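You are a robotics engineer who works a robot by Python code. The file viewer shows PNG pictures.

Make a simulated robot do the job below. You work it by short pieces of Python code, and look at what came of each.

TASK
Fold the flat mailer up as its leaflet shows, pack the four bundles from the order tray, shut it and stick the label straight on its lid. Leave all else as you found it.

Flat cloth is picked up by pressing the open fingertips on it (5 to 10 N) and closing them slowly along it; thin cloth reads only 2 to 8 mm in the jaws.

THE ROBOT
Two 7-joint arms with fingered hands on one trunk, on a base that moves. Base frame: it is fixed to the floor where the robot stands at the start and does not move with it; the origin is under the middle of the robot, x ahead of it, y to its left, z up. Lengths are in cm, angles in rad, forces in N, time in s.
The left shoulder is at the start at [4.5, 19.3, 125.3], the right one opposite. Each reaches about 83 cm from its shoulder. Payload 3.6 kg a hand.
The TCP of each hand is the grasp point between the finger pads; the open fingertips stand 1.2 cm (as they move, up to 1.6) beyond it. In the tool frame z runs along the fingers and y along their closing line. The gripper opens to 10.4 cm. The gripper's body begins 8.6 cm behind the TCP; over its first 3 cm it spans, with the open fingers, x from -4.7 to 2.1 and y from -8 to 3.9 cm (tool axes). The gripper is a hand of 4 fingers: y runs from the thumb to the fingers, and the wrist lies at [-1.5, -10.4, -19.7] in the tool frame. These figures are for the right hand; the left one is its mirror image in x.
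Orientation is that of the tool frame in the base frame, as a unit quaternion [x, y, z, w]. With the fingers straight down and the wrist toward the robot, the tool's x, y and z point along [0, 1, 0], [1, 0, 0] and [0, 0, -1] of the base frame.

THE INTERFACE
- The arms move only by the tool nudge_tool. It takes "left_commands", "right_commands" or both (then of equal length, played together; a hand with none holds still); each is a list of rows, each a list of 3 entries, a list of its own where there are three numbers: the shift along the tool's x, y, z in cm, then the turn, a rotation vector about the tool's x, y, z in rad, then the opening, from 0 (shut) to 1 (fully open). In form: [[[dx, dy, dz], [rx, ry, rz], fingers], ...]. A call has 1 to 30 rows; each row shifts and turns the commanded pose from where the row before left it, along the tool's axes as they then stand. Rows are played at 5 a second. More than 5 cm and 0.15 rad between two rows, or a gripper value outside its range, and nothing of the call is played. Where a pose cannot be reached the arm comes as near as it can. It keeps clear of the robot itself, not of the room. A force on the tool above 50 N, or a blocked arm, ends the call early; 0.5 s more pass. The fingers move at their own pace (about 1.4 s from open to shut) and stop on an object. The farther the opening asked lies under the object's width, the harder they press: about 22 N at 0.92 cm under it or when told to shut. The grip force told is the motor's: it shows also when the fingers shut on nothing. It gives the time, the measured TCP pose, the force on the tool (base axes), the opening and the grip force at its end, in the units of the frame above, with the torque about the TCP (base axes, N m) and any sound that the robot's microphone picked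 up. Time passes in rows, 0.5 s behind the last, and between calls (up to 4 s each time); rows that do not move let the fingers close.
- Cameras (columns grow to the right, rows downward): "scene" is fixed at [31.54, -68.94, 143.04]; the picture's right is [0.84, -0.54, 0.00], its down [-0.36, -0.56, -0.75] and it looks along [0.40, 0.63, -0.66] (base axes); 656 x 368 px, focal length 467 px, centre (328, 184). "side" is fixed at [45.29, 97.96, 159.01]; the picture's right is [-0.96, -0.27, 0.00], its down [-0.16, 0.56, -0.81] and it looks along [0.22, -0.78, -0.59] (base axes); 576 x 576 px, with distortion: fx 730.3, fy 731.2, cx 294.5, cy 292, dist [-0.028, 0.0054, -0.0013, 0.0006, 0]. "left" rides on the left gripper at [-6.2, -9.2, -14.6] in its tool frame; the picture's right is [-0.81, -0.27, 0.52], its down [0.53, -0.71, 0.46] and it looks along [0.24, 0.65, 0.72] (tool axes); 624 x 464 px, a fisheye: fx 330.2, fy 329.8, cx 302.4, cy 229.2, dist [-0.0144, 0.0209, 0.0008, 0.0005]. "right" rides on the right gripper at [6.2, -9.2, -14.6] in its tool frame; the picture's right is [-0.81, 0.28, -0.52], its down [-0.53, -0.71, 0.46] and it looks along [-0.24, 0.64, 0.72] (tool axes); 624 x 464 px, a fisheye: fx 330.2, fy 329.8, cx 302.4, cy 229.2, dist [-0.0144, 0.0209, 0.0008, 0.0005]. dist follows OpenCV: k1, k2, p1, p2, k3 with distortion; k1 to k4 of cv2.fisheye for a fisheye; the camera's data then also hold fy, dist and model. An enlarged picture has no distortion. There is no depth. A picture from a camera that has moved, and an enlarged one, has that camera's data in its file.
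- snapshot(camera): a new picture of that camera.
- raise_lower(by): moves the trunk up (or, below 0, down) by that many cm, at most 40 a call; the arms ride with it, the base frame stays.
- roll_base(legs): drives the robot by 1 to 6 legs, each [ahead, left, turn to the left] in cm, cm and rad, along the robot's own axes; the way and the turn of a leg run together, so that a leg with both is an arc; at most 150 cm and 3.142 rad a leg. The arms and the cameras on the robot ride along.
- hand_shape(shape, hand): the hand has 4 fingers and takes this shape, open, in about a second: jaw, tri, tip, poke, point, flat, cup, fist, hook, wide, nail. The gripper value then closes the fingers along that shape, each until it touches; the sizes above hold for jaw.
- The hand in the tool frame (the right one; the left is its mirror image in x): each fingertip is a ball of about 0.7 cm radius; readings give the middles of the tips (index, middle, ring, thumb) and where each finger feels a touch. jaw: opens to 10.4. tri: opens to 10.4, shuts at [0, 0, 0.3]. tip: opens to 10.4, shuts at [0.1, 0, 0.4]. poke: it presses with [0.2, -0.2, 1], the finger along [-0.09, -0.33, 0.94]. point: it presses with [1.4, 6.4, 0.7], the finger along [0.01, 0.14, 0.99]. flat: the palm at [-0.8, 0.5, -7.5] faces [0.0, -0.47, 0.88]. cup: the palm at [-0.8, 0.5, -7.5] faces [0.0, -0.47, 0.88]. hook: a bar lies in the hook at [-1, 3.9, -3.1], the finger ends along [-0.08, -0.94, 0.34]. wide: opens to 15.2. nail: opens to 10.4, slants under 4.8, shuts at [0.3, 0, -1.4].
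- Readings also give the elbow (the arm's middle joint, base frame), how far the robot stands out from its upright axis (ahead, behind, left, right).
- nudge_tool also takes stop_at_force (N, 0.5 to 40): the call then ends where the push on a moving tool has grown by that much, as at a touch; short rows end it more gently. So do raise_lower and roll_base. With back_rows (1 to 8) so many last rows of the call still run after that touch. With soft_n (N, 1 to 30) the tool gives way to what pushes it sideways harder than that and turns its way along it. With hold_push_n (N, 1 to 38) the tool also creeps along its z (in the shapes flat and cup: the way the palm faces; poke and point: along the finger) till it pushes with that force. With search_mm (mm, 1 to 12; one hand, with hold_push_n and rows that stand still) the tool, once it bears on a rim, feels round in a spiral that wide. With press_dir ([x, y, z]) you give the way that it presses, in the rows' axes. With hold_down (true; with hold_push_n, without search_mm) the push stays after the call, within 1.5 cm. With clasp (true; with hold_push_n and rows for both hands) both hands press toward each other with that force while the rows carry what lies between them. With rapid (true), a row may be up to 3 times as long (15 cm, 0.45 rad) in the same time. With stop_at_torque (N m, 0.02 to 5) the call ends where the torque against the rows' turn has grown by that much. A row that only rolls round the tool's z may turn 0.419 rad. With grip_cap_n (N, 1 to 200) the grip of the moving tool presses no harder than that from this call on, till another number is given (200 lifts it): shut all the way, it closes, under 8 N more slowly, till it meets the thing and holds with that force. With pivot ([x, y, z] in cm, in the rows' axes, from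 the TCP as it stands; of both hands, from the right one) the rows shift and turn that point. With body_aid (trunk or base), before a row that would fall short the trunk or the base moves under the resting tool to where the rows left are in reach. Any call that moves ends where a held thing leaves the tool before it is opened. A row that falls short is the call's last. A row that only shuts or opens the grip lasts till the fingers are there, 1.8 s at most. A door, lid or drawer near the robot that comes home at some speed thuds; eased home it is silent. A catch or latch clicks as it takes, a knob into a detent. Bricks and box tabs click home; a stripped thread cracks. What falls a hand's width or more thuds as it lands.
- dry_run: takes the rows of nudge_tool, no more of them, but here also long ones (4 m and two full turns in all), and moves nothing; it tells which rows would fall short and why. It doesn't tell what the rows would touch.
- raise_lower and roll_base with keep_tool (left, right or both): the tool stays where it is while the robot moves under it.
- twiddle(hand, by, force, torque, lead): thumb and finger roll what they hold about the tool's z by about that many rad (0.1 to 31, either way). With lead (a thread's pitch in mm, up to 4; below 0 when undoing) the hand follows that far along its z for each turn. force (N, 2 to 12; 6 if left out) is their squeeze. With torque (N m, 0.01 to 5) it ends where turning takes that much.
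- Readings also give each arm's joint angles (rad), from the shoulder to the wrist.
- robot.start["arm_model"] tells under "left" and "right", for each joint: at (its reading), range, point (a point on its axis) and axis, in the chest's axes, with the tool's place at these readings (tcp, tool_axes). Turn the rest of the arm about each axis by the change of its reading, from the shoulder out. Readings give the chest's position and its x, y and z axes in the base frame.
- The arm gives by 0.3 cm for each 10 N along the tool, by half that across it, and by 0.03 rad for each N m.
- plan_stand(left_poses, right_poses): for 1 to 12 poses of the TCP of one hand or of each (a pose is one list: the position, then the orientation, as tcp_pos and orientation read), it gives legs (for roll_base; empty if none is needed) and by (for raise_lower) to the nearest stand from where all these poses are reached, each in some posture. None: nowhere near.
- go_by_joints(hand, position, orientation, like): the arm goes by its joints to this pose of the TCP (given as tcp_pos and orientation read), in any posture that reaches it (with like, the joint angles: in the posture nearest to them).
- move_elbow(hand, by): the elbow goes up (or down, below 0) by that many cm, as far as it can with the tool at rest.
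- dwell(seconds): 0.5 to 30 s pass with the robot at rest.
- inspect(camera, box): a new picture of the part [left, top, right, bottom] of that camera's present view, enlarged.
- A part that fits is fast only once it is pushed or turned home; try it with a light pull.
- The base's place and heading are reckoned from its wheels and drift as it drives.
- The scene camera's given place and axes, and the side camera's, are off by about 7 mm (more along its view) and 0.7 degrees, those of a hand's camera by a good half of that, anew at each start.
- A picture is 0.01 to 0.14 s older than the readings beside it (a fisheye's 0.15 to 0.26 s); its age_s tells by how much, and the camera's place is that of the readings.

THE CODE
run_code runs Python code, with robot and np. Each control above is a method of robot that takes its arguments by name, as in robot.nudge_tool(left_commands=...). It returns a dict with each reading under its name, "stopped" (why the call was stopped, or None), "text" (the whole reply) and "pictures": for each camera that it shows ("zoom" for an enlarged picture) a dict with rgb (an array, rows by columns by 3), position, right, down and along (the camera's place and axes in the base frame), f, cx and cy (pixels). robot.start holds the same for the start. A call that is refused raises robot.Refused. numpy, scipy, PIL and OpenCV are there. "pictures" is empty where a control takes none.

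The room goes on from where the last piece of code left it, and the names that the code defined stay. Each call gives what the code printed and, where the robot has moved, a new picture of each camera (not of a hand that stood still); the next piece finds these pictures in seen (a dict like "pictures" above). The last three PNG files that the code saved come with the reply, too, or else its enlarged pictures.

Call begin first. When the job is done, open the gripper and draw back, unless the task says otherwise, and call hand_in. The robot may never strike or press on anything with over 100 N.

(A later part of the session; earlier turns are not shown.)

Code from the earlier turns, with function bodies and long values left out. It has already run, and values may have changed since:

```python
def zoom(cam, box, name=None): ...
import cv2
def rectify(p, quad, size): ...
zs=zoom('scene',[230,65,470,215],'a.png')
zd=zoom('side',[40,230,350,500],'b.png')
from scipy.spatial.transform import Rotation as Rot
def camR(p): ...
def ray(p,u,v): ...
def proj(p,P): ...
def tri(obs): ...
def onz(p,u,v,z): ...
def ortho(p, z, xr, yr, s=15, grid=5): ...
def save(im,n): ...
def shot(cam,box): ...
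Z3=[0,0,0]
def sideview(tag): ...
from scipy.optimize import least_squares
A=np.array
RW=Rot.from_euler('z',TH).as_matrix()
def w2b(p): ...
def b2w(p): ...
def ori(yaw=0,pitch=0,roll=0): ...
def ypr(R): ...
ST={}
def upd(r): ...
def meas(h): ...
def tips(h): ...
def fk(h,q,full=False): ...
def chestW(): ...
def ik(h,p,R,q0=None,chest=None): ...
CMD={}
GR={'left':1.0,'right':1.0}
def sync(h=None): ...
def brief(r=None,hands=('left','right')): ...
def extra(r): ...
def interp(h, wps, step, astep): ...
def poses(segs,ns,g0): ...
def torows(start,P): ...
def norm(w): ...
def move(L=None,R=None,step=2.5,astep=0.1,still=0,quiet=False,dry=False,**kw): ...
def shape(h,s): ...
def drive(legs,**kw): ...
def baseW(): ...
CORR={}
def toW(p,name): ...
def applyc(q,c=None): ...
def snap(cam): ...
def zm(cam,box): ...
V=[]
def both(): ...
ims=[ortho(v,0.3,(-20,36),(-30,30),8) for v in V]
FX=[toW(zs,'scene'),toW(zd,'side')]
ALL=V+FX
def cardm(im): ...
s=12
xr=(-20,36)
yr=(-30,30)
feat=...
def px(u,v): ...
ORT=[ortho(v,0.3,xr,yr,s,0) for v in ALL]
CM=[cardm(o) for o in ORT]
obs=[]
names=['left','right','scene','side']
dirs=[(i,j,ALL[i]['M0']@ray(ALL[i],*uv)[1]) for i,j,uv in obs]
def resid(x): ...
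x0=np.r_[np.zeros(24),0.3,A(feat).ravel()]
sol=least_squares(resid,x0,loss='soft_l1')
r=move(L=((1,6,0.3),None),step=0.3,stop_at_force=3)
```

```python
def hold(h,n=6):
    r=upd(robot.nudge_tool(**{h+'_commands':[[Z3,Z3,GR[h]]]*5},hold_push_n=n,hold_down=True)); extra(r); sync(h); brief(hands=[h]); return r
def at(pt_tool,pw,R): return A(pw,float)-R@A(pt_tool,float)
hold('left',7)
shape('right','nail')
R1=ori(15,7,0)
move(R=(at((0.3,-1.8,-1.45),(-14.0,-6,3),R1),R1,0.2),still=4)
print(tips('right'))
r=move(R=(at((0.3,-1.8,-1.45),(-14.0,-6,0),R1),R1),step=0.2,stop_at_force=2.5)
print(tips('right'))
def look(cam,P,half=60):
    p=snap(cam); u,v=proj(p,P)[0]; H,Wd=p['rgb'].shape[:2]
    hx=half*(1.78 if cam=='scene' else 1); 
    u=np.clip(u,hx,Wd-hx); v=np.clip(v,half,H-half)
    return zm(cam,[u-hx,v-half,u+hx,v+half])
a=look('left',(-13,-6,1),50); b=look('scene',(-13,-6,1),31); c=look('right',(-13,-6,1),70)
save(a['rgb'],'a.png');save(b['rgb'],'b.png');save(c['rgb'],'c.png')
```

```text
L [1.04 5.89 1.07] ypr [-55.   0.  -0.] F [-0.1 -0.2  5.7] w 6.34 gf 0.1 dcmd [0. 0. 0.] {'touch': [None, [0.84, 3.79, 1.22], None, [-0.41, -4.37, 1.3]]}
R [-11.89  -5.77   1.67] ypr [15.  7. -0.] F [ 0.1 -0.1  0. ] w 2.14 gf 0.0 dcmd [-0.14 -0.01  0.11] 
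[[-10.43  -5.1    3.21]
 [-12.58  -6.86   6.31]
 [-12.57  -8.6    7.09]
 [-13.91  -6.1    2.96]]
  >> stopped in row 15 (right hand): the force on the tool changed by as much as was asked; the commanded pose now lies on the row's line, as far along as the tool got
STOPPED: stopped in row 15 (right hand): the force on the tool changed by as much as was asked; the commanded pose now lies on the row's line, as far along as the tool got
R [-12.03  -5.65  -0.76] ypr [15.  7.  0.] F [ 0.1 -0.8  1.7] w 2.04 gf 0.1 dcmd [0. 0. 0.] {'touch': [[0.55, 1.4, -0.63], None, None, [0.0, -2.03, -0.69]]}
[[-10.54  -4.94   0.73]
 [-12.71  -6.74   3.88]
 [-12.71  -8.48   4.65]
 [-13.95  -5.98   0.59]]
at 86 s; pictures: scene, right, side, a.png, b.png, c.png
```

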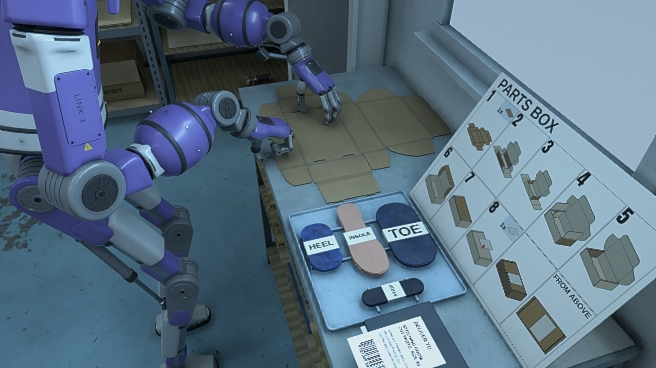

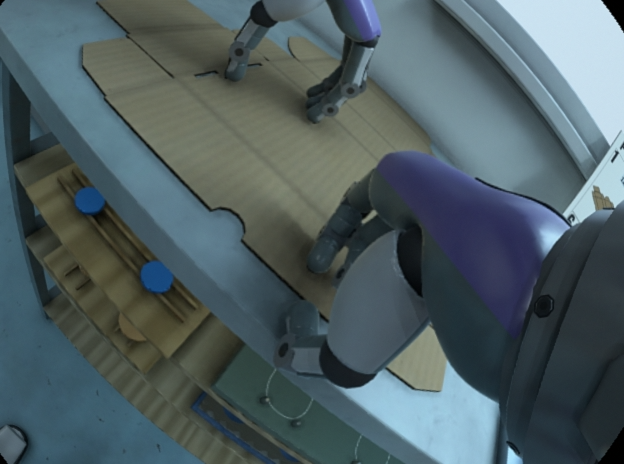

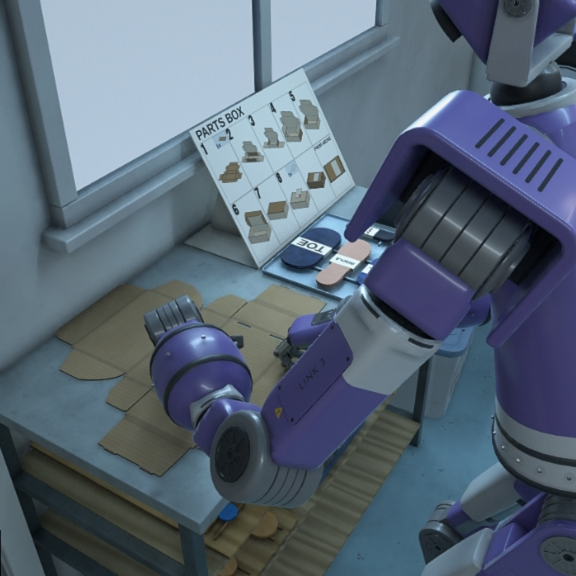

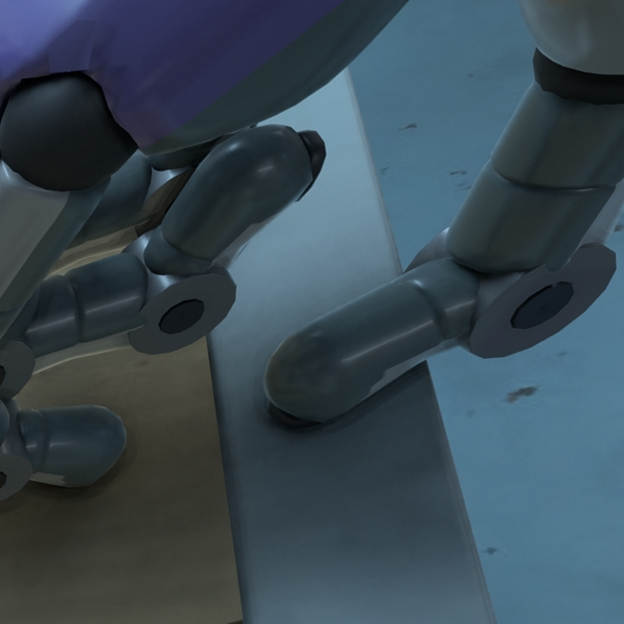

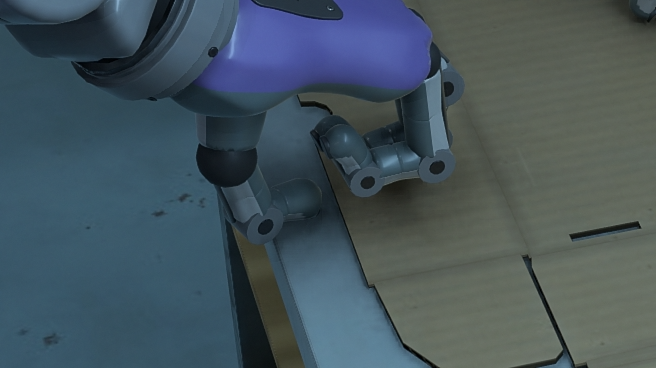

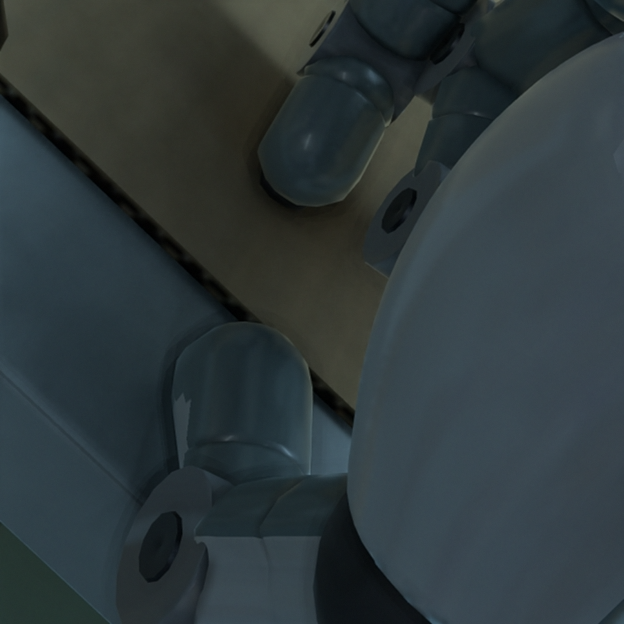

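```python
R1=ori(15,13,0); TP=(0.3,-1.8,-1.45)
t0=at(TP,(-13.95,-5.98,0.55),R1)
move(R=(t0,R1),still=3); print(tips('right')[3])
for k in range(4):
    r=move(R=(CMD['right'][0]+[0.35,0,0],None),step=0.12,stop_at_force=6,still=2); print(tips('right')[3])
    if r['stopped']:break
a=look('left',(-13,-6,1),50); b=look('scene',(-13,-6,1),31); c=look('right',(-13,-6,1),70)
save(a['rgb'],'a.png');save(b['rgb'],'b.png');save(c['rgb'],'c.png')
```

```text
R [-11.72  -5.96  -0.42] ypr [15. 13. -0.] F [ 0.2 -0.3 -0. ] w 2.03 gf 0.1 dcmd [-0.14  0.23 -0.04] 
[-13.78  -6.32   0.7 ]
R [-11.52  -5.87  -0.51] ypr [15. 13. -0.] F [-0.8  0.2  1.6] w 2.11 gf 0.1 dcmd [0.01 0.14 0.05] {'touch': [None, None, None, [-0.11, -3.88, -1.22]]}
[-13.63  -6.19   0.63]
R [-11.19  -5.72  -0.45] ypr [15. 13. -0.] F [-2.9 -0.4  3.1] w 2.08 gf 0.0 dcmd [ 0.03 -0.01 -0.01] {'touch': [None, None, None, [0.04, -4.14, -1.19]]}
[-13.45  -6.02   0.57]
  >> stopped in row 4 (right hand): the force on the tool changed by as much as was asked; the commanded pose now lies on the row's line, as far along as the tool got
STOPPED: stopped in row 4 (right hand): the force on the tool changed by as much as was asked; the commanded pose now lies on the row's line, as far along as the tool got
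R [-11.1   -5.85  -0.5 ] ypr [15. 13. -0.] F [-2.5  0.4  1.6] w 2.13 gf 0.1 dcmd [0. 0. 0.] {'touch': [None, None, None, [-0.07, -1.25, -0.73]]}
[-13.36  -6.15   0.53]
at 92 s; pictures: scene, right, left, side, a.png, b.png, c.png
```

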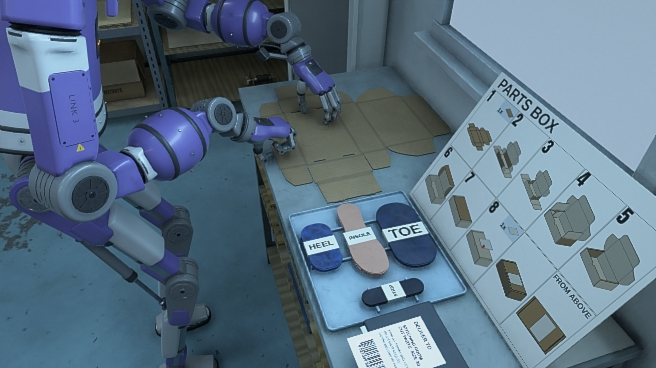

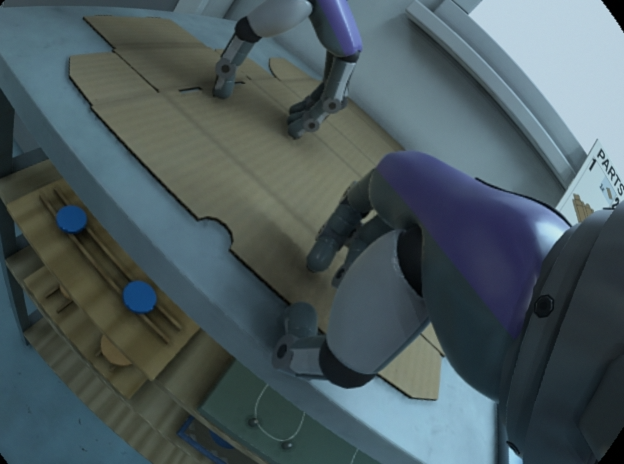

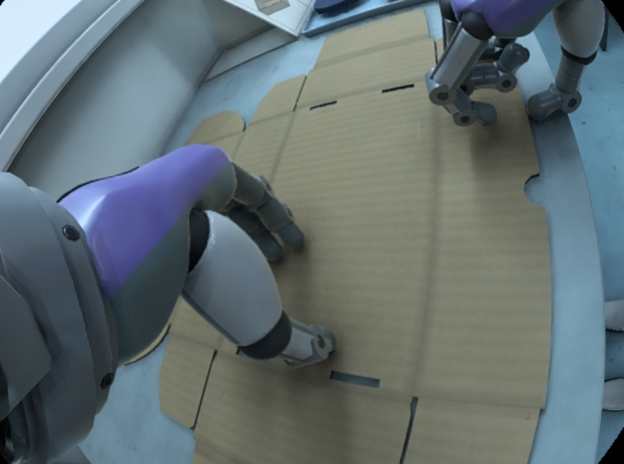

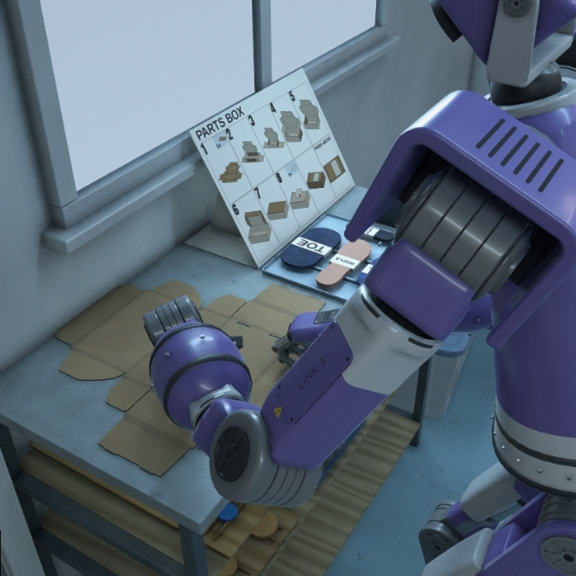

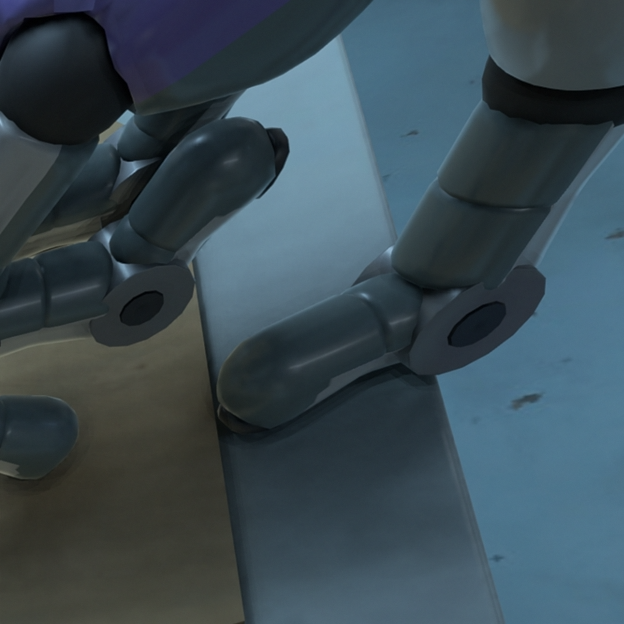

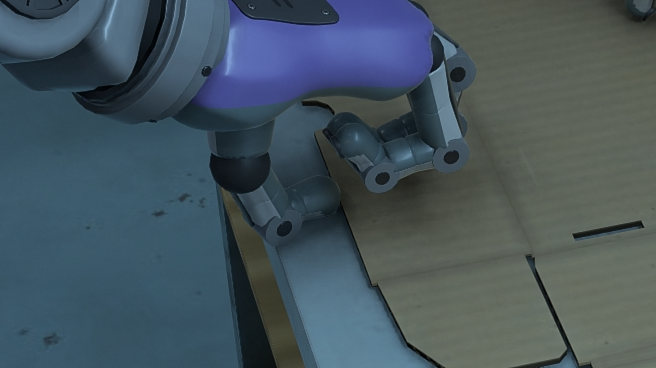

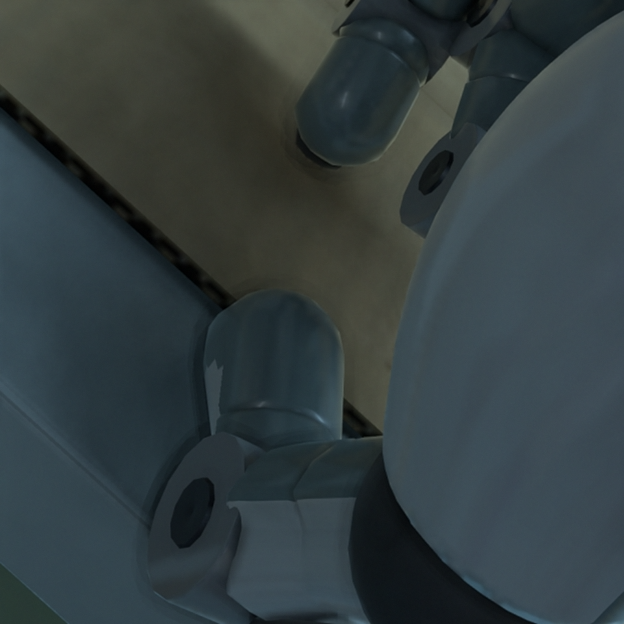

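```python
p0=CMD['right'][0].copy()
ims=[]
for dz,du in [(0.4,0.1),(0.9,0.2),(1.5,0.4)]:
    r=move(R=(p0+[du,0,dz],None),step=0.15,stop_at_force=8,still=2); print(tips('right')[3])
    ims.append(look('right',(-13,-5,1),70)['rgb'])
save(np.hstack(ims),'a.png')
```

```text
R [-11.06  -5.82  -0.18] ypr [15. 13. -0.] F [-4.2 -1.3 -1.1] w 2.12 gf 0.0 dcmd [ 0.06 -0.03  0.08] {'touch': [None, None, None, [-0.14, -1.32, -0.67]]}
[-13.12  -6.23   0.84]
R [-11.13  -5.82   0.35] ypr [15. 13. -0.] F [-6.3 -0.5 -1.6] w 2.09 gf 0.0 dcmd [ 0.23 -0.03  0.05] {'touch': [None, None, None, [-0.08, -1.32, -0.68]]}
[-13.2   -6.22   1.37]
R [-10.64  -5.76   0.91] ypr [15. 13. -0.] F [-0.  -0.1 -0.1] w 2.13 gf 0.0 dcmd [-0.06 -0.09  0.09] 
[-12.7   -6.17   1.92]
at 96 s; pictures: scene, right, side, a.png
```

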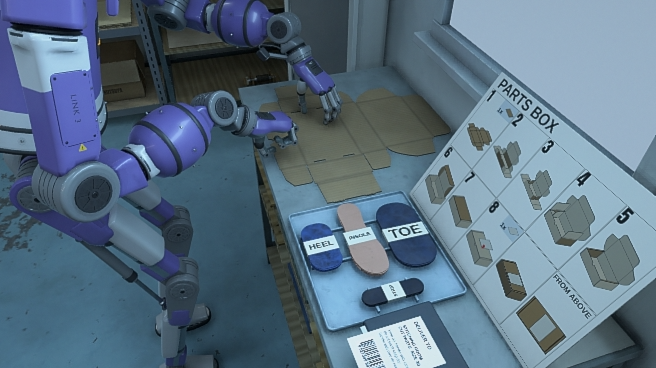

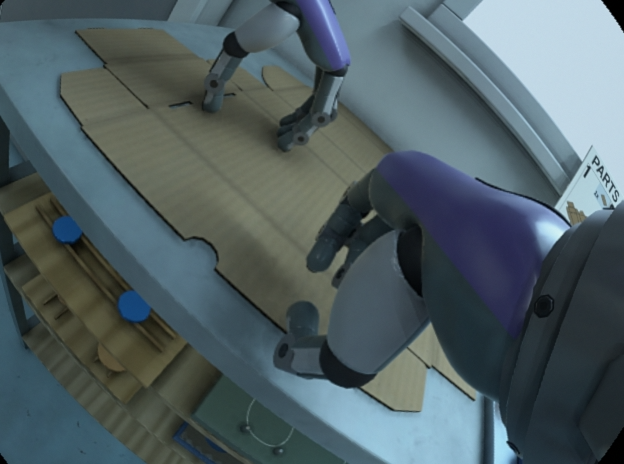

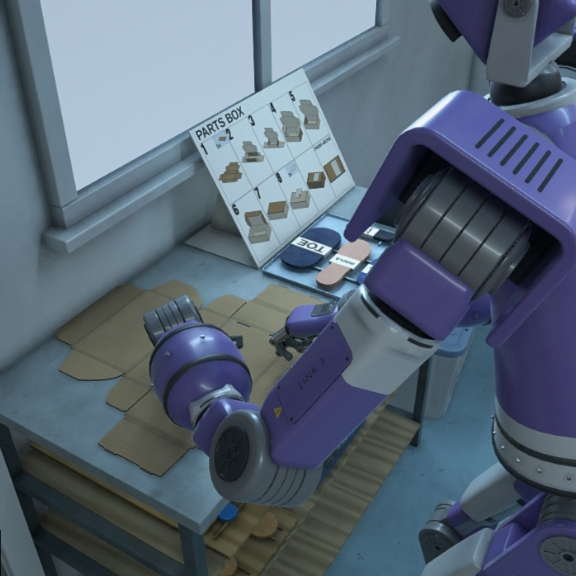

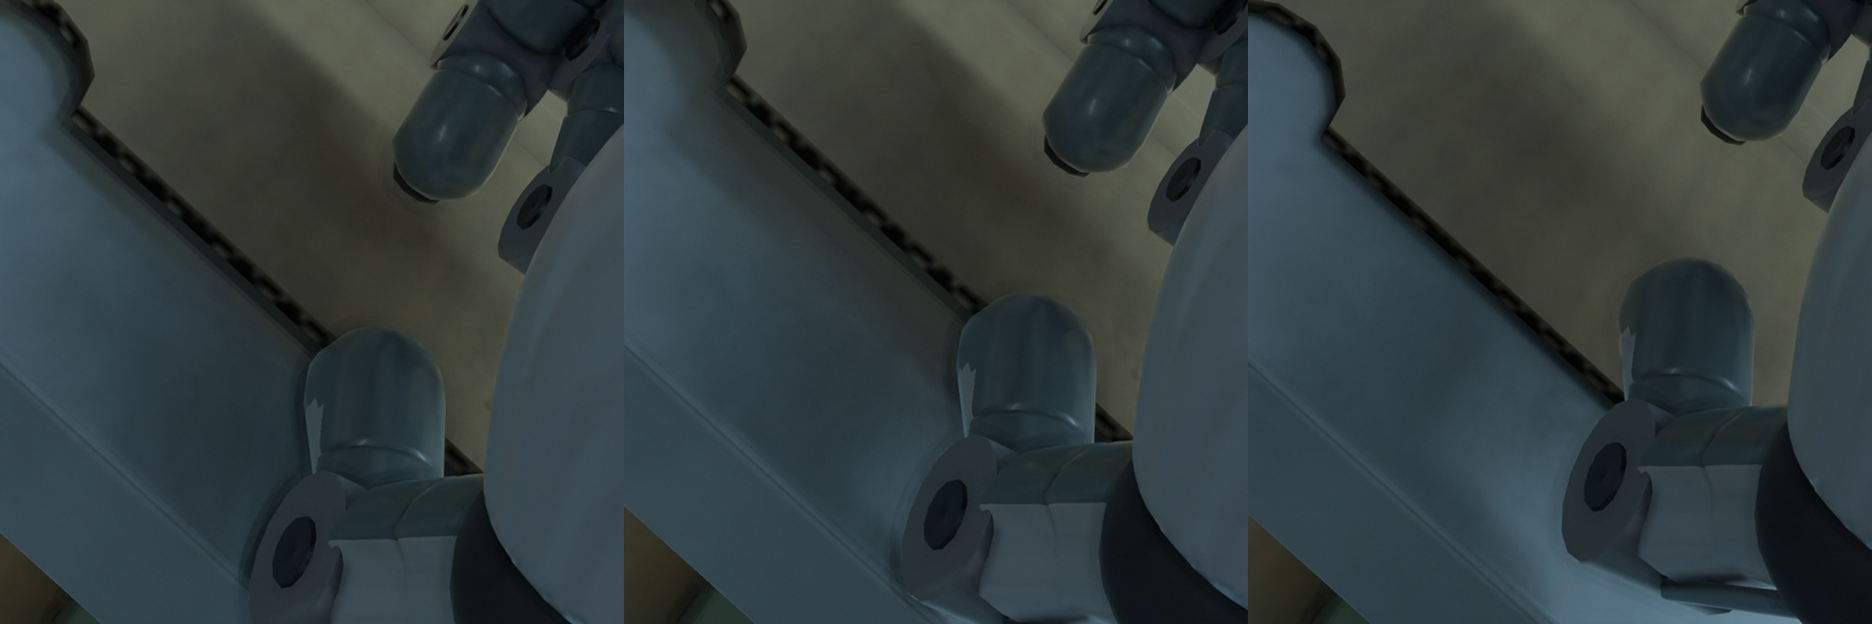

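```python
move(R=[(CMD['right'][0]+[-1,0,5],None),((-10,-16,14),ori(20,0,0))])
shape('right','jaw')
sync('left')
r=move(L=(CMD['left'][0]+[-6.3,0,0],None),step=0.4,hold_push_n=5,hold_down=True)
p=snap('right'); save(ortho(p,-0.05,(-25,30),(-28,30),14,5),'a.png')
```

```text
R [ -9.99 -15.96  14.15] ypr [20. -0.  0.] F [-0.3 -0.3 -1.1] w 2.13 gf 0.0 dcmd [-0.01 -0.04 -0.15] 
L [-5.12  6.01  1.02] ypr [-55.   0.   0.] F [ 2.8 -0.4  5.3] w 5.88 gf 0.4 dcmd [0. 0. 0.] {'touch': [[-1.08, 3.95, 1.19], [0.73, 3.73, 1.17], None, [-0.23, -4.18, 1.1]]}
at 103 s; pictures: scene, right, left, side, a.png
```

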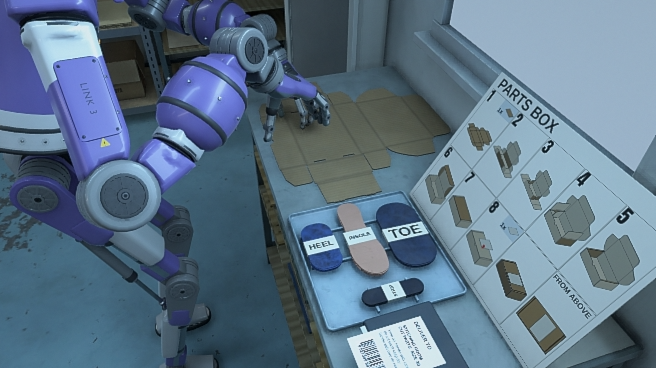

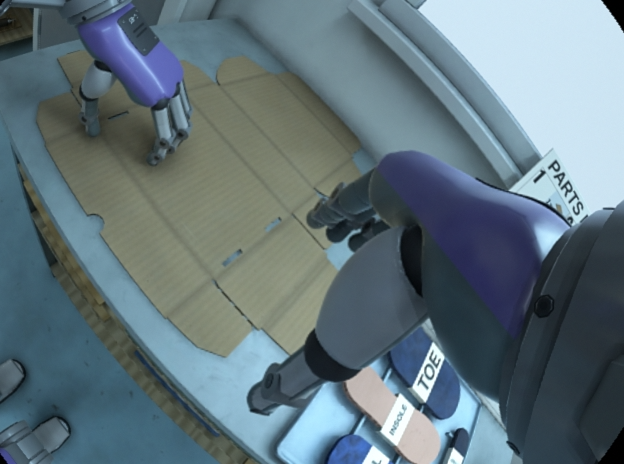

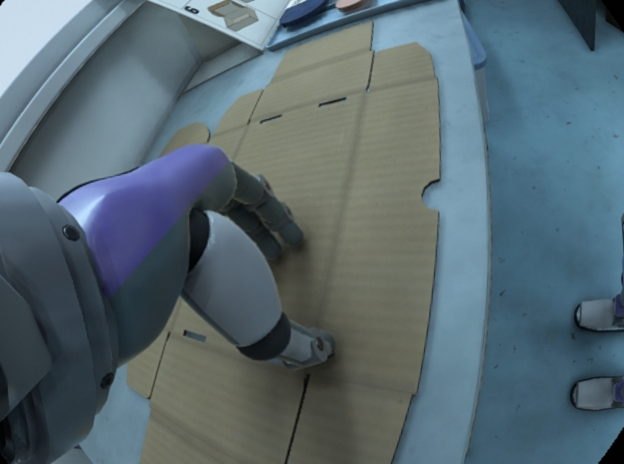

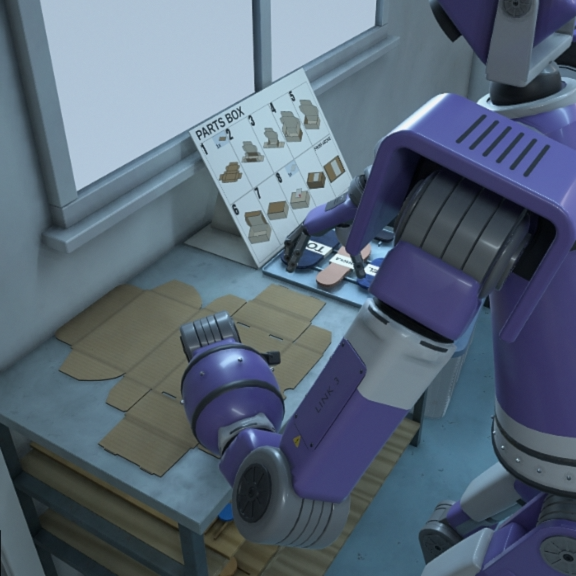

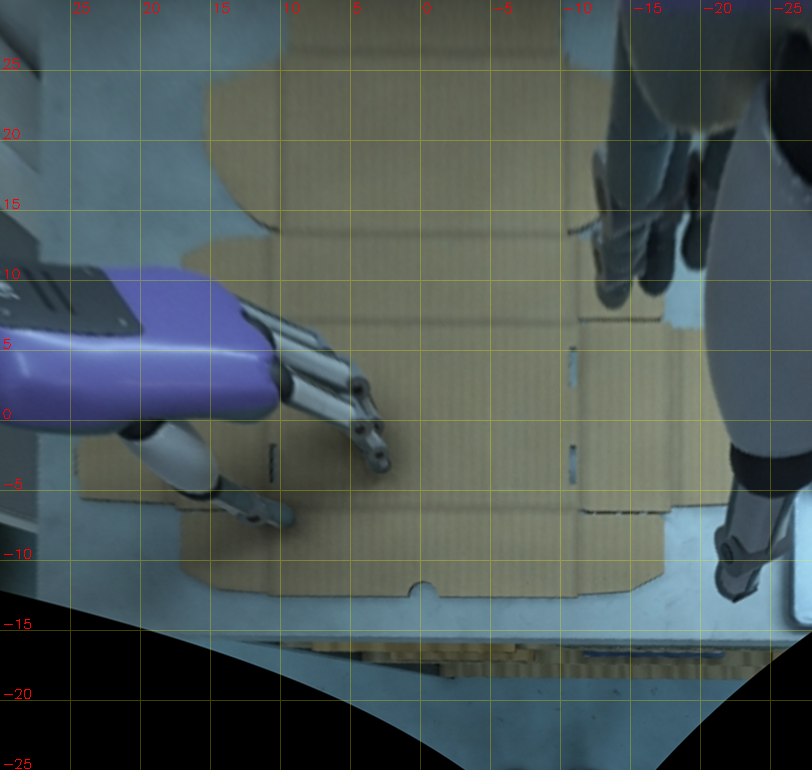

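```python
def pdir(h,d=(0,0,-1)): return [float(x) for x in CMD[h][1].T@A(d,float)]
R1=ori(-30,22,0); MID=(1.1,5.9,0.4)
move(L=[(CMD['left'][0]+[0,0,4],None,1.0),(at(MID,(5,0.5,3),R1)+[0,0,3],R1)],still=3)
print(tips('left'))
```

```text
L [-0.7   2.48  3.99] ypr [-30.  22.   0.] F [0.6 0.2 0. ] w 9.6 gf 0.0 dcmd [ 0.28 -0.13  0.17] 
[[ 3.82 -0.7   5.88]
 [ 4.73  0.6   5.78]
 [ 5.45  2.17  6.14]
 [-5.45  5.21  1.55]]
at 108 s; pictures: scene, left, side
```

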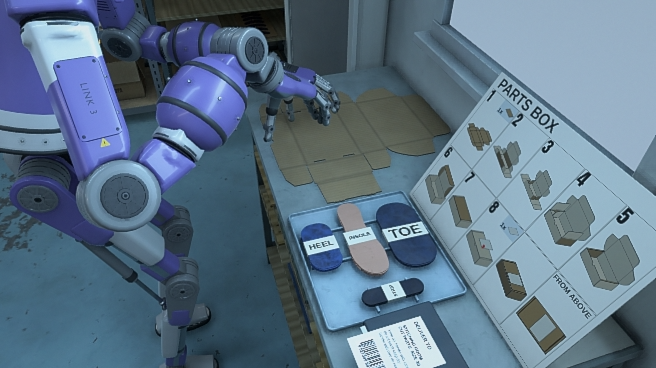

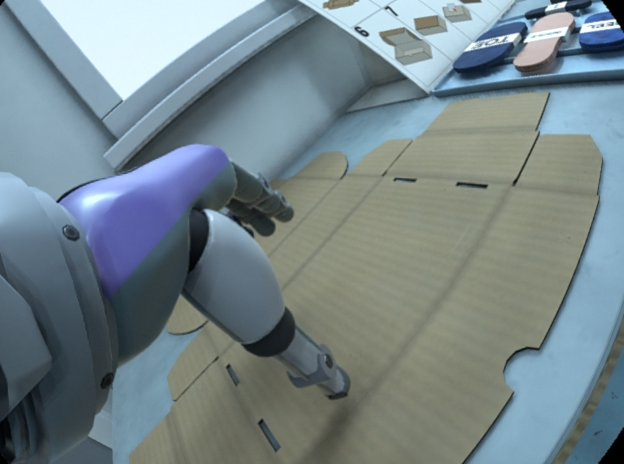

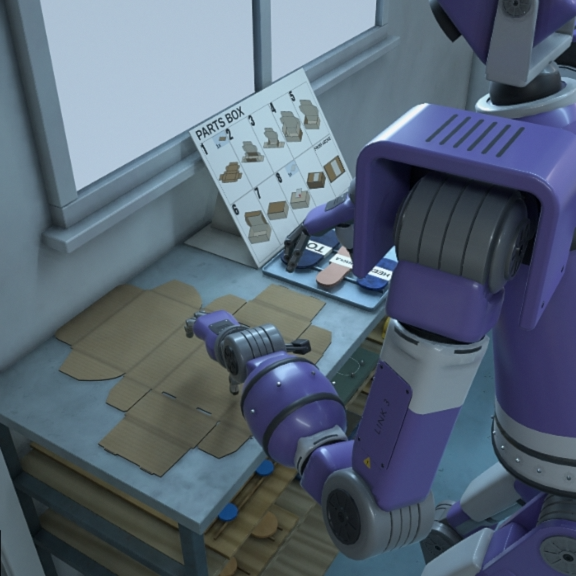

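```python
move(L=(CMD['left'][0]+[0,0,3],None),quiet=True)
shape('left','flat'); print(ST['left_fingertips'])
R1=ori(-30,3,0); MIDF=(1.13,10.18,-1.5)
move(L=(at(MIDF,(5,-0.5,2.5),R1),R1),still=2); print(tips('left'))
r=move(L=(CMD['left'][0]+[0,0,-2.6],None),step=0.3,stop_at_force=2.5); print(tips('left'))
r=move(L=(CMD['left'][0],None),still=4,hold_push_n=5,press_dir=pdir('left'),hold_down=True)
r=move(L=(CMD['left'][0]+[-2,0,0],None),step=0.3,hold_push_n=5,press_dir=pdir('left'),hold_down=True)
p=snap('right'); save(ortho(p,-0.05,(-25,30),(-28,30),14,5),'a.png')
```

```text
[[-1.17, 9.57, -2.28], [1.11, 10.24, -1.54], [3.22, 9.54, -2.23], [-4.76, 5.08, -4.43]]
L [-4.58  3.74  0.39] ypr [-30.   3.  -0.] F [-0.1  0.2 -0.7] w 0.0 gf 0.1 dcmd [ 0.27 -0.17  0.08] 
[[ 3.04 -2.07  3.32]
 [ 5.04 -0.57  2.89]
 [ 5.47  1.69  3.25]
 [-1.91 -2.41  5.33]]
L [-4.67  3.56 -2.16] ypr [-30.   3.   0.] F [-0.5  0.1  2.3] w 0.0 gf 0.1 dcmd [0.37 0.   0.03] {'touch': [None, [1.12, 10.7, -1.63], None, None]}
[[ 2.91 -2.26  0.82]
 [ 5.04 -0.81  0.5 ]
 [ 5.35  1.5   0.76]
 [-2.05 -2.58  2.8 ]]
L [-4.56  3.49 -2.15] ypr [-30.   4.   0.] F [-0.1  0.1  3.7] w 0.0 gf 0.1 dcmd [0. 0. 0.] {'touch': [None, [1.09, 10.53, -1.59], None, None]}
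L [-6.49  3.51 -2.13] ypr [-30.   4.   0.] F [2.3 0.1 5.1] w 0.0 gf 0.0 dcmd [0. 0. 0.] {'touch': [None, [0.98, 10.6, -1.45], None, None]}
at 121 s; pictures: scene, left, side, a.png
```

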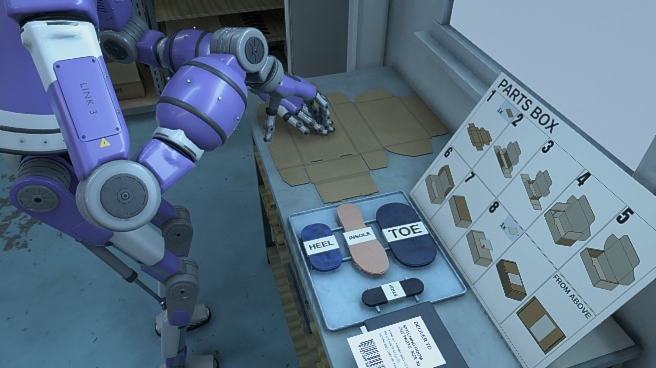

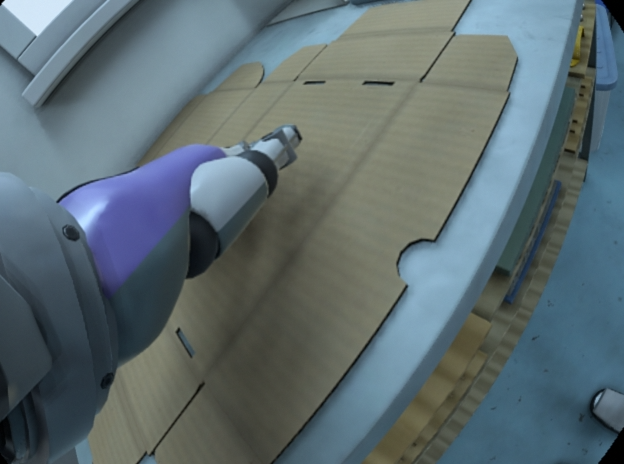

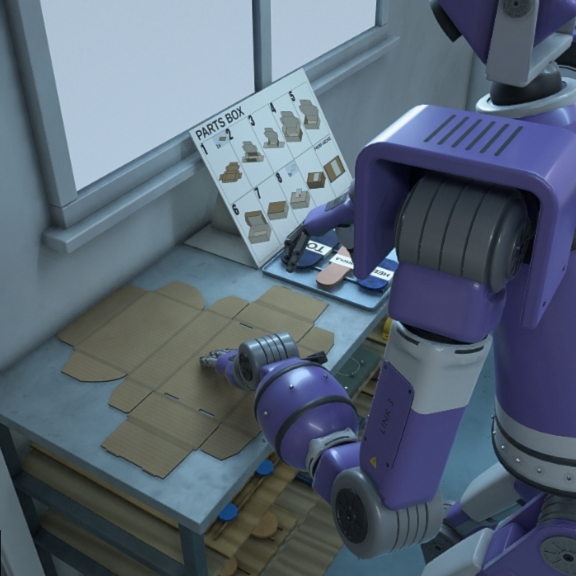

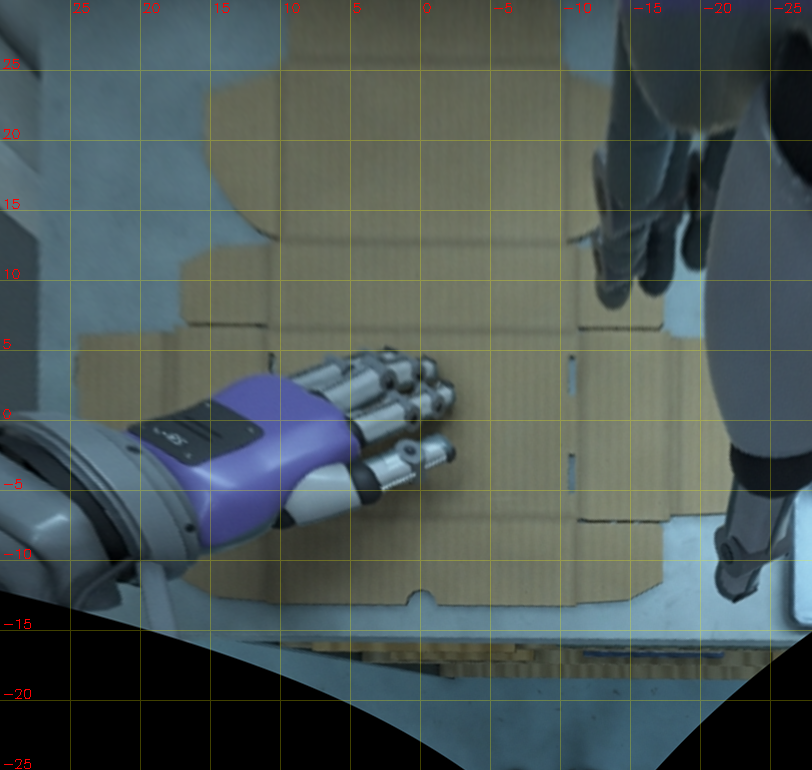

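```python
move(L=(CMD['left'][0]+[0,0,9],None),quiet=True)
shape('left','jaw')
R1=ori(0,-8,0)
move(L=(at((1.1,3.85,0.4),(7.9,21,3),R1),R1,0.6),R=(at((-1.1,3.85,0.4),(7.5,-20.8,3),R1),R1,0.6),still=3)
print(tips('left'));print(tips('right'))
def touch(h,dz=-3,f=2.5,step=0.25):
    r=move(**{h[0].upper():(CMD[h][0]+[0,0,dz],None)},step=step,stop_at_force=f); return r
touch('left',-2.7);touch('right',-2.7)
print(tips('left'));print(tips('right'))
```

```text
L [ 4.19 19.78  3.63] ypr [-0. -9.  0.] F [ 0.5 -0.1  0.1] w 6.29 gf 0.0 dcmd [-0.05  0.12  0.3 ] 
R [  3.81 -19.81   4.05] ypr [ 0. -8. -0.] F [ 0.2 -0.1  0. ] w 6.27 gf 0.0 dcmd [-0.07  0.11 -0.12] 
[[ 7.85 19.24  2.66]
 [ 7.97 20.89  2.59]
 [ 8.07 22.49  3.02]
 [ 0.31 19.78  3.96]]
[[  7.49 -19.22   3.2 ]
 [  7.66 -20.92   3.14]
 [  7.69 -22.57   3.43]
 [ -0.04 -19.81   4.29]]
  >> stopped in row 11 (left hand): the force on the tool changed by as much as was asked; the commanded pose now lies on the row's line, as far along as the tool got
STOPPED: stopped in row 11 (left hand): the force on the tool changed by as much as was asked; the commanded pose now lies on the row's line, as far along as the tool got
L [ 4.05 19.87  1.4 ] ypr [-0. -9.  0.] F [ 1.  -0.9  0. ] w 6.27 gf 0.1 dcmd [0. 0. 0.] {'touch': [[-1.03, 4.01, 1.22], None, None, None]}
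R [  3.58 -19.63   1.54] ypr [ 0. -8. -0.] F [ 0.1 -0.3  0.3] w 6.29 gf 0.1 dcmd [ 0.17 -0.07 -0.31] 
[[ 7.86 19.38  0.52]
 [ 7.9  20.95  0.63]
 [ 8.1  22.69  1.04]
 [ 0.34 19.98  1.98]]
[[  7.25 -19.04   0.69]
 [  7.43 -20.74   0.63]
 [  7.46 -22.4    0.92]
 [ -0.28 -19.63   1.78]]
at 134 s; pictures: scene, right, left, side
```

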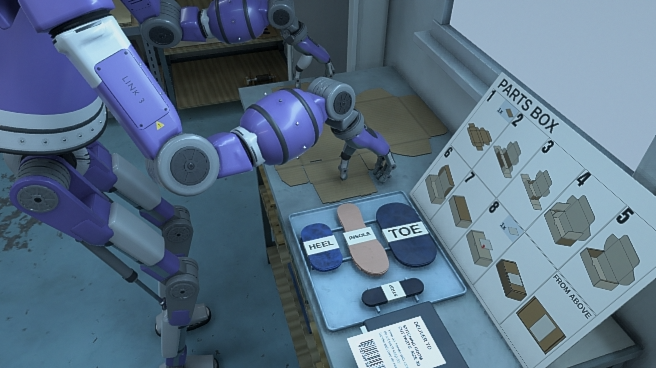

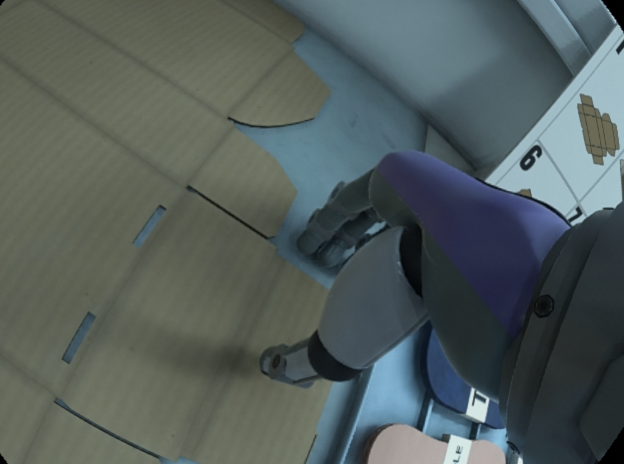

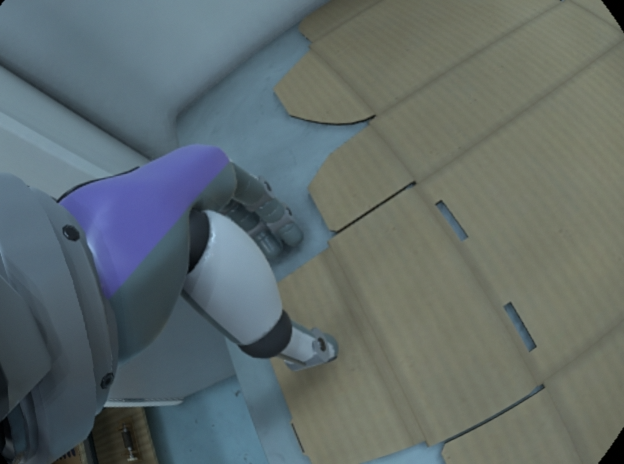

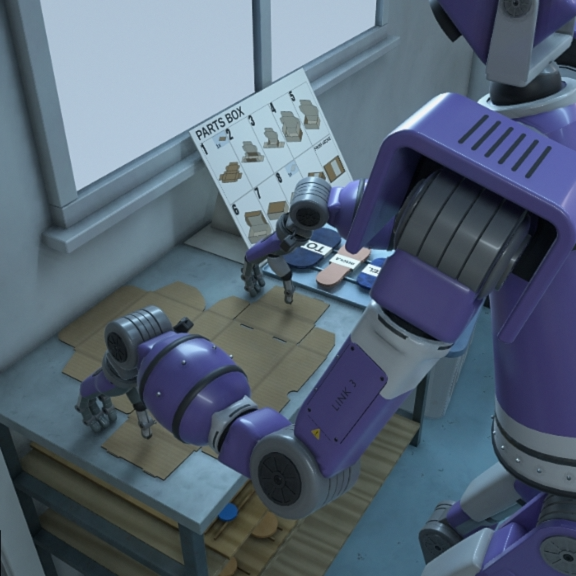

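```python
sync()
r=move(L=(CMD['left'][0]+[-6.6,0,0],None),R=(CMD['right'][0]+[-6.5,0,0],None),step=0.35,hold_push_n=1.5,press_dir=pdir('left'))
print(tips('left'));print(tips('right'))
move(L=[(CMD['left'][0]+[0.7,0,0.3],None),(CMD['left'][0]+[0.7,0,12],None)],R=[(CMD['right'][0]+[0.7,0,0.3],None),(CMD['right'][0]+[0.7,0,12],None)])
def top2(z=-0.05,xr=(-25,30),yr=(-28,30),s=12,n='a.png'):
    save(np.hstack([ortho(snap('left'),z,xr,yr,s,5),ortho(snap('right'),z,xr,yr,s,5)]),n)
top2()
```

```text
L [-2.45 19.87  1.52] ypr [-0. -9.  0.] F [ 0.6 -0.   1.7] w 6.31 gf 0.0 dcmd [0. 0. 0.] {'touch': [[-0.86, 3.91, 1.13], None, None, None]}
R [ -2.64 -19.71   1.43] ypr [ 0. -8. -0.] F [1.  0.7 2. ] w 6.24 gf 0.1 dcmd [0. 0. 0.] {'touch': [[0.73, 4.0, 1.05], [-1.15, 3.47, 1.05], None, None]}
[[ 1.31 19.3   0.53]
 [ 1.3  21.02  0.56]
 [ 1.44 22.57  0.92]
 [-6.33 19.87  1.84]]
[[  1.17 -19.03   0.51]
 [  1.08 -20.82   0.56]
 [  1.25 -22.47   0.83]
 [ -6.5  -19.73   1.65]]
L [-1.67 19.9  13.4 ] ypr [-0. -9.  0.] F [0.5 0.8 0.8] w 6.31 gf 0.2 dcmd [-0.08 -0.04  0.12] 
R [ -2.15 -19.78  13.49] ypr [-0. -8. -0.] F [ 0.5 -0.1 -0.3] w 6.23 gf 0.0 dcmd [ 0.2   0.07 -0.06]
at 140 s; pictures: scene, right, left, side, a.png
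```

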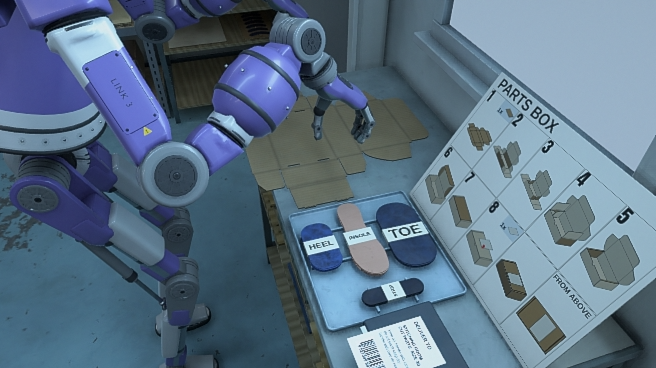

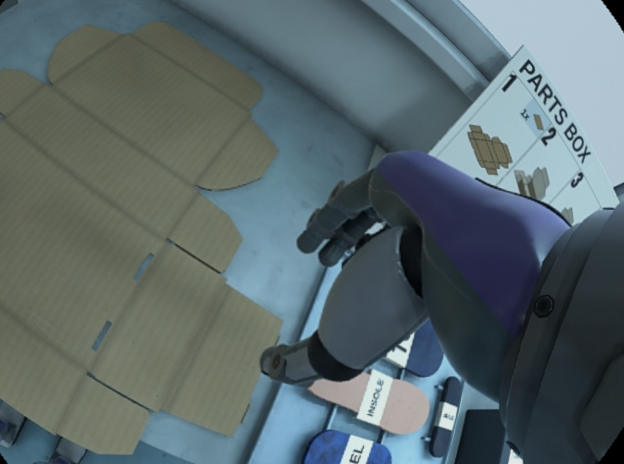

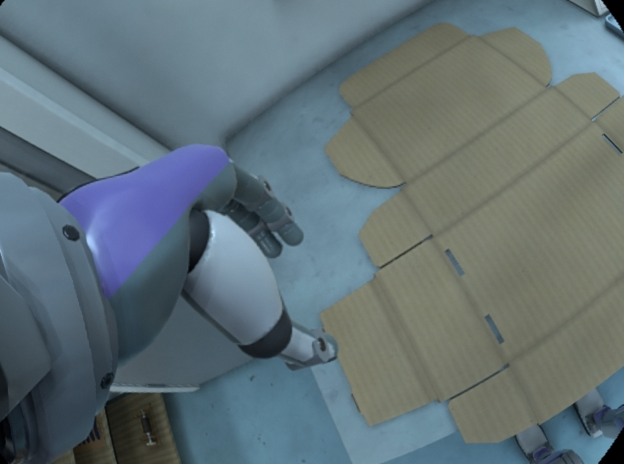

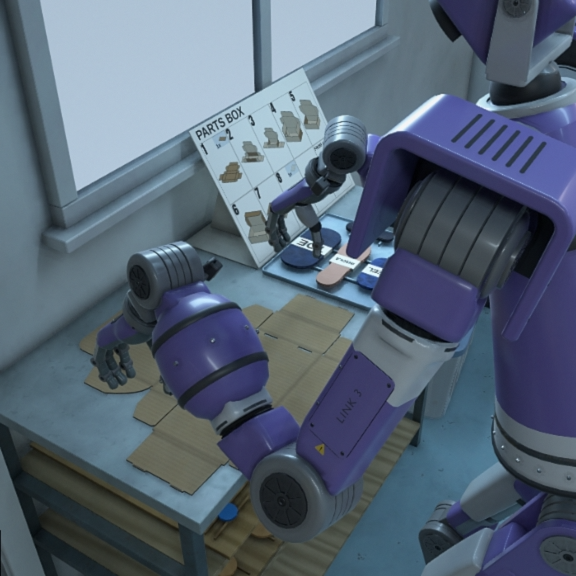

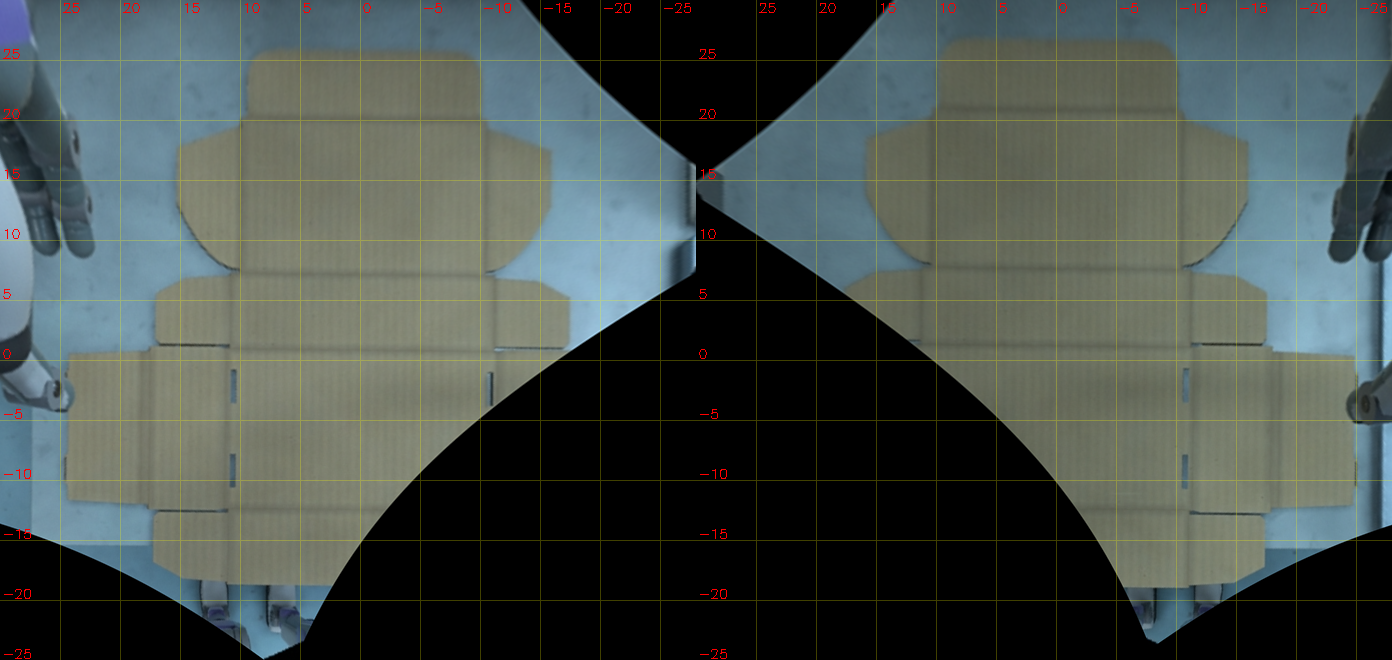

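```python
drive([[-8,0,0]],keep_tool='both'); print(baseW())
move(L=((-3.3,6.5,4),ori(-60,0,0),0.4),R=((-14,-12,12),ori(20,10,0),0.4))
touch('left',-3.3); hold('left',8)
TH4=(0,-2.84,0.25)
def arc(c,r,th,off=0.0):
    # front wall: direction from crease at angle th (0 flat toward -u), offset on the outer side
    t=np.radians(th); return A(c,float)+r*A([-np.cos(t),0,np.sin(t)])+off*A([-np.sin(t),0,-np.cos(t)])
cF=(-12.45,-6,-0.18)
path=[]
for th,pt in [(-6,35),(15,35),(30,30),(45,25),(60,18),(75,10),(90,3),(105,-5)]:
    Rr=ori(20,pt,0); path.append((at(TH4,arc(cF,4.9,th,0.9),Rr),Rr))
Rr=ori(20,35,0)
pre=[(at(TH4,(-21,-6,4),Rr),Rr),(at(TH4,(-21,-6,-1.6),Rr),Rr)]
move(R=pre+path,dry=True)
for p,Rr in pre+path[::2]:
    q,e,pts=ik('right',p,Rr); print(q,round(e,2),pts[3],pts[5])
```

```text
[28.42, 25.52, -0.271] None
(array([-54.67,  -0.91]), -0.004500000000000004)
L [-3.33  6.5   3.95] ypr [-60.  -0.   0.] F [ 0.4 -0.6  0.1] w 4.12 gf 0.2 dcmd [ 0.03 -0.    0.05] 
R [-14.09 -12.13  11.92] ypr [20. 10. -0.] F [ 0.1  0.2 -0.1] w 4.21 gf 0.0 dcmd [0.09 0.13 0.08] 
  >> stopped in row 14 (left hand): the force on the tool changed by as much as was asked; the commanded pose now lies on the row's line, as far along as the tool got
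STOPPED: stopped in row 14 (left hand): the force on the tool changed by as much as was asked; the commanded pose now lies on the row's line, as far along as the tool got
L [-3.21  6.4   1.22] ypr [-60.  -0.   0.] F [-0.3 -1.1  1. ] w 4.13 gf 0.1 dcmd [0. 0. 0.] {'touch': [[-1.03, 2.93, 1.21], None, None, None]}
L [-3.15  6.39  1.17] ypr [-60.   0.  -0.] F [-0.3  0.1  6.8] w 4.26 gf 0.1 dcmd [0. 0. 0.] {'touch': [None, None, None, [-0.33, -3.23, 1.23]]}
every row is in reach
right fingertips at the last pose, as now bent (base frame): [[73.6, 10.4, 80.5], [73.8, 8.7, 80.5], [74.0, 7.1, 80.8], [68.0, 9.3, 81.1]]
[-0.2   0.17 -0.35  2.06 -0.2  -0.24  0.17] 0.0 [-63.42 -24.41  21.05] [-37.1  -13.46  16.  ]
[-0.17  0.13 -0.32  1.83 -0.12 -0.06  0.07] 0.0 [-62.52 -23.    20.45] [-37.1  -13.46  10.4 ]
[-0.05  0.14 -0.34  1.77 -0.12 -0.11  0.11] 0.0 [-59.12 -23.23  19.21] [-33.33 -13.46  10.41]
[-0.02  0.21 -0.4   1.93 -0.2  -0.37  0.27] 0.0 [-58.12 -25.27  19.21] [-32.2  -13.08  14.98]
[ 0.2   0.32 -0.55  2.01 -0.11 -0.8   0.38] 0.0 [-51.6  -28.36  18.84] [-27.76 -11.99  20.25]
[ 0.46  0.29 -0.6   1.92  0.1  -1.18  0.34] 0.0 [-43.79 -27.43  19.17] [-20.96 -10.36  24.26]
at 149 s; pictures: scene, right, left, side
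```

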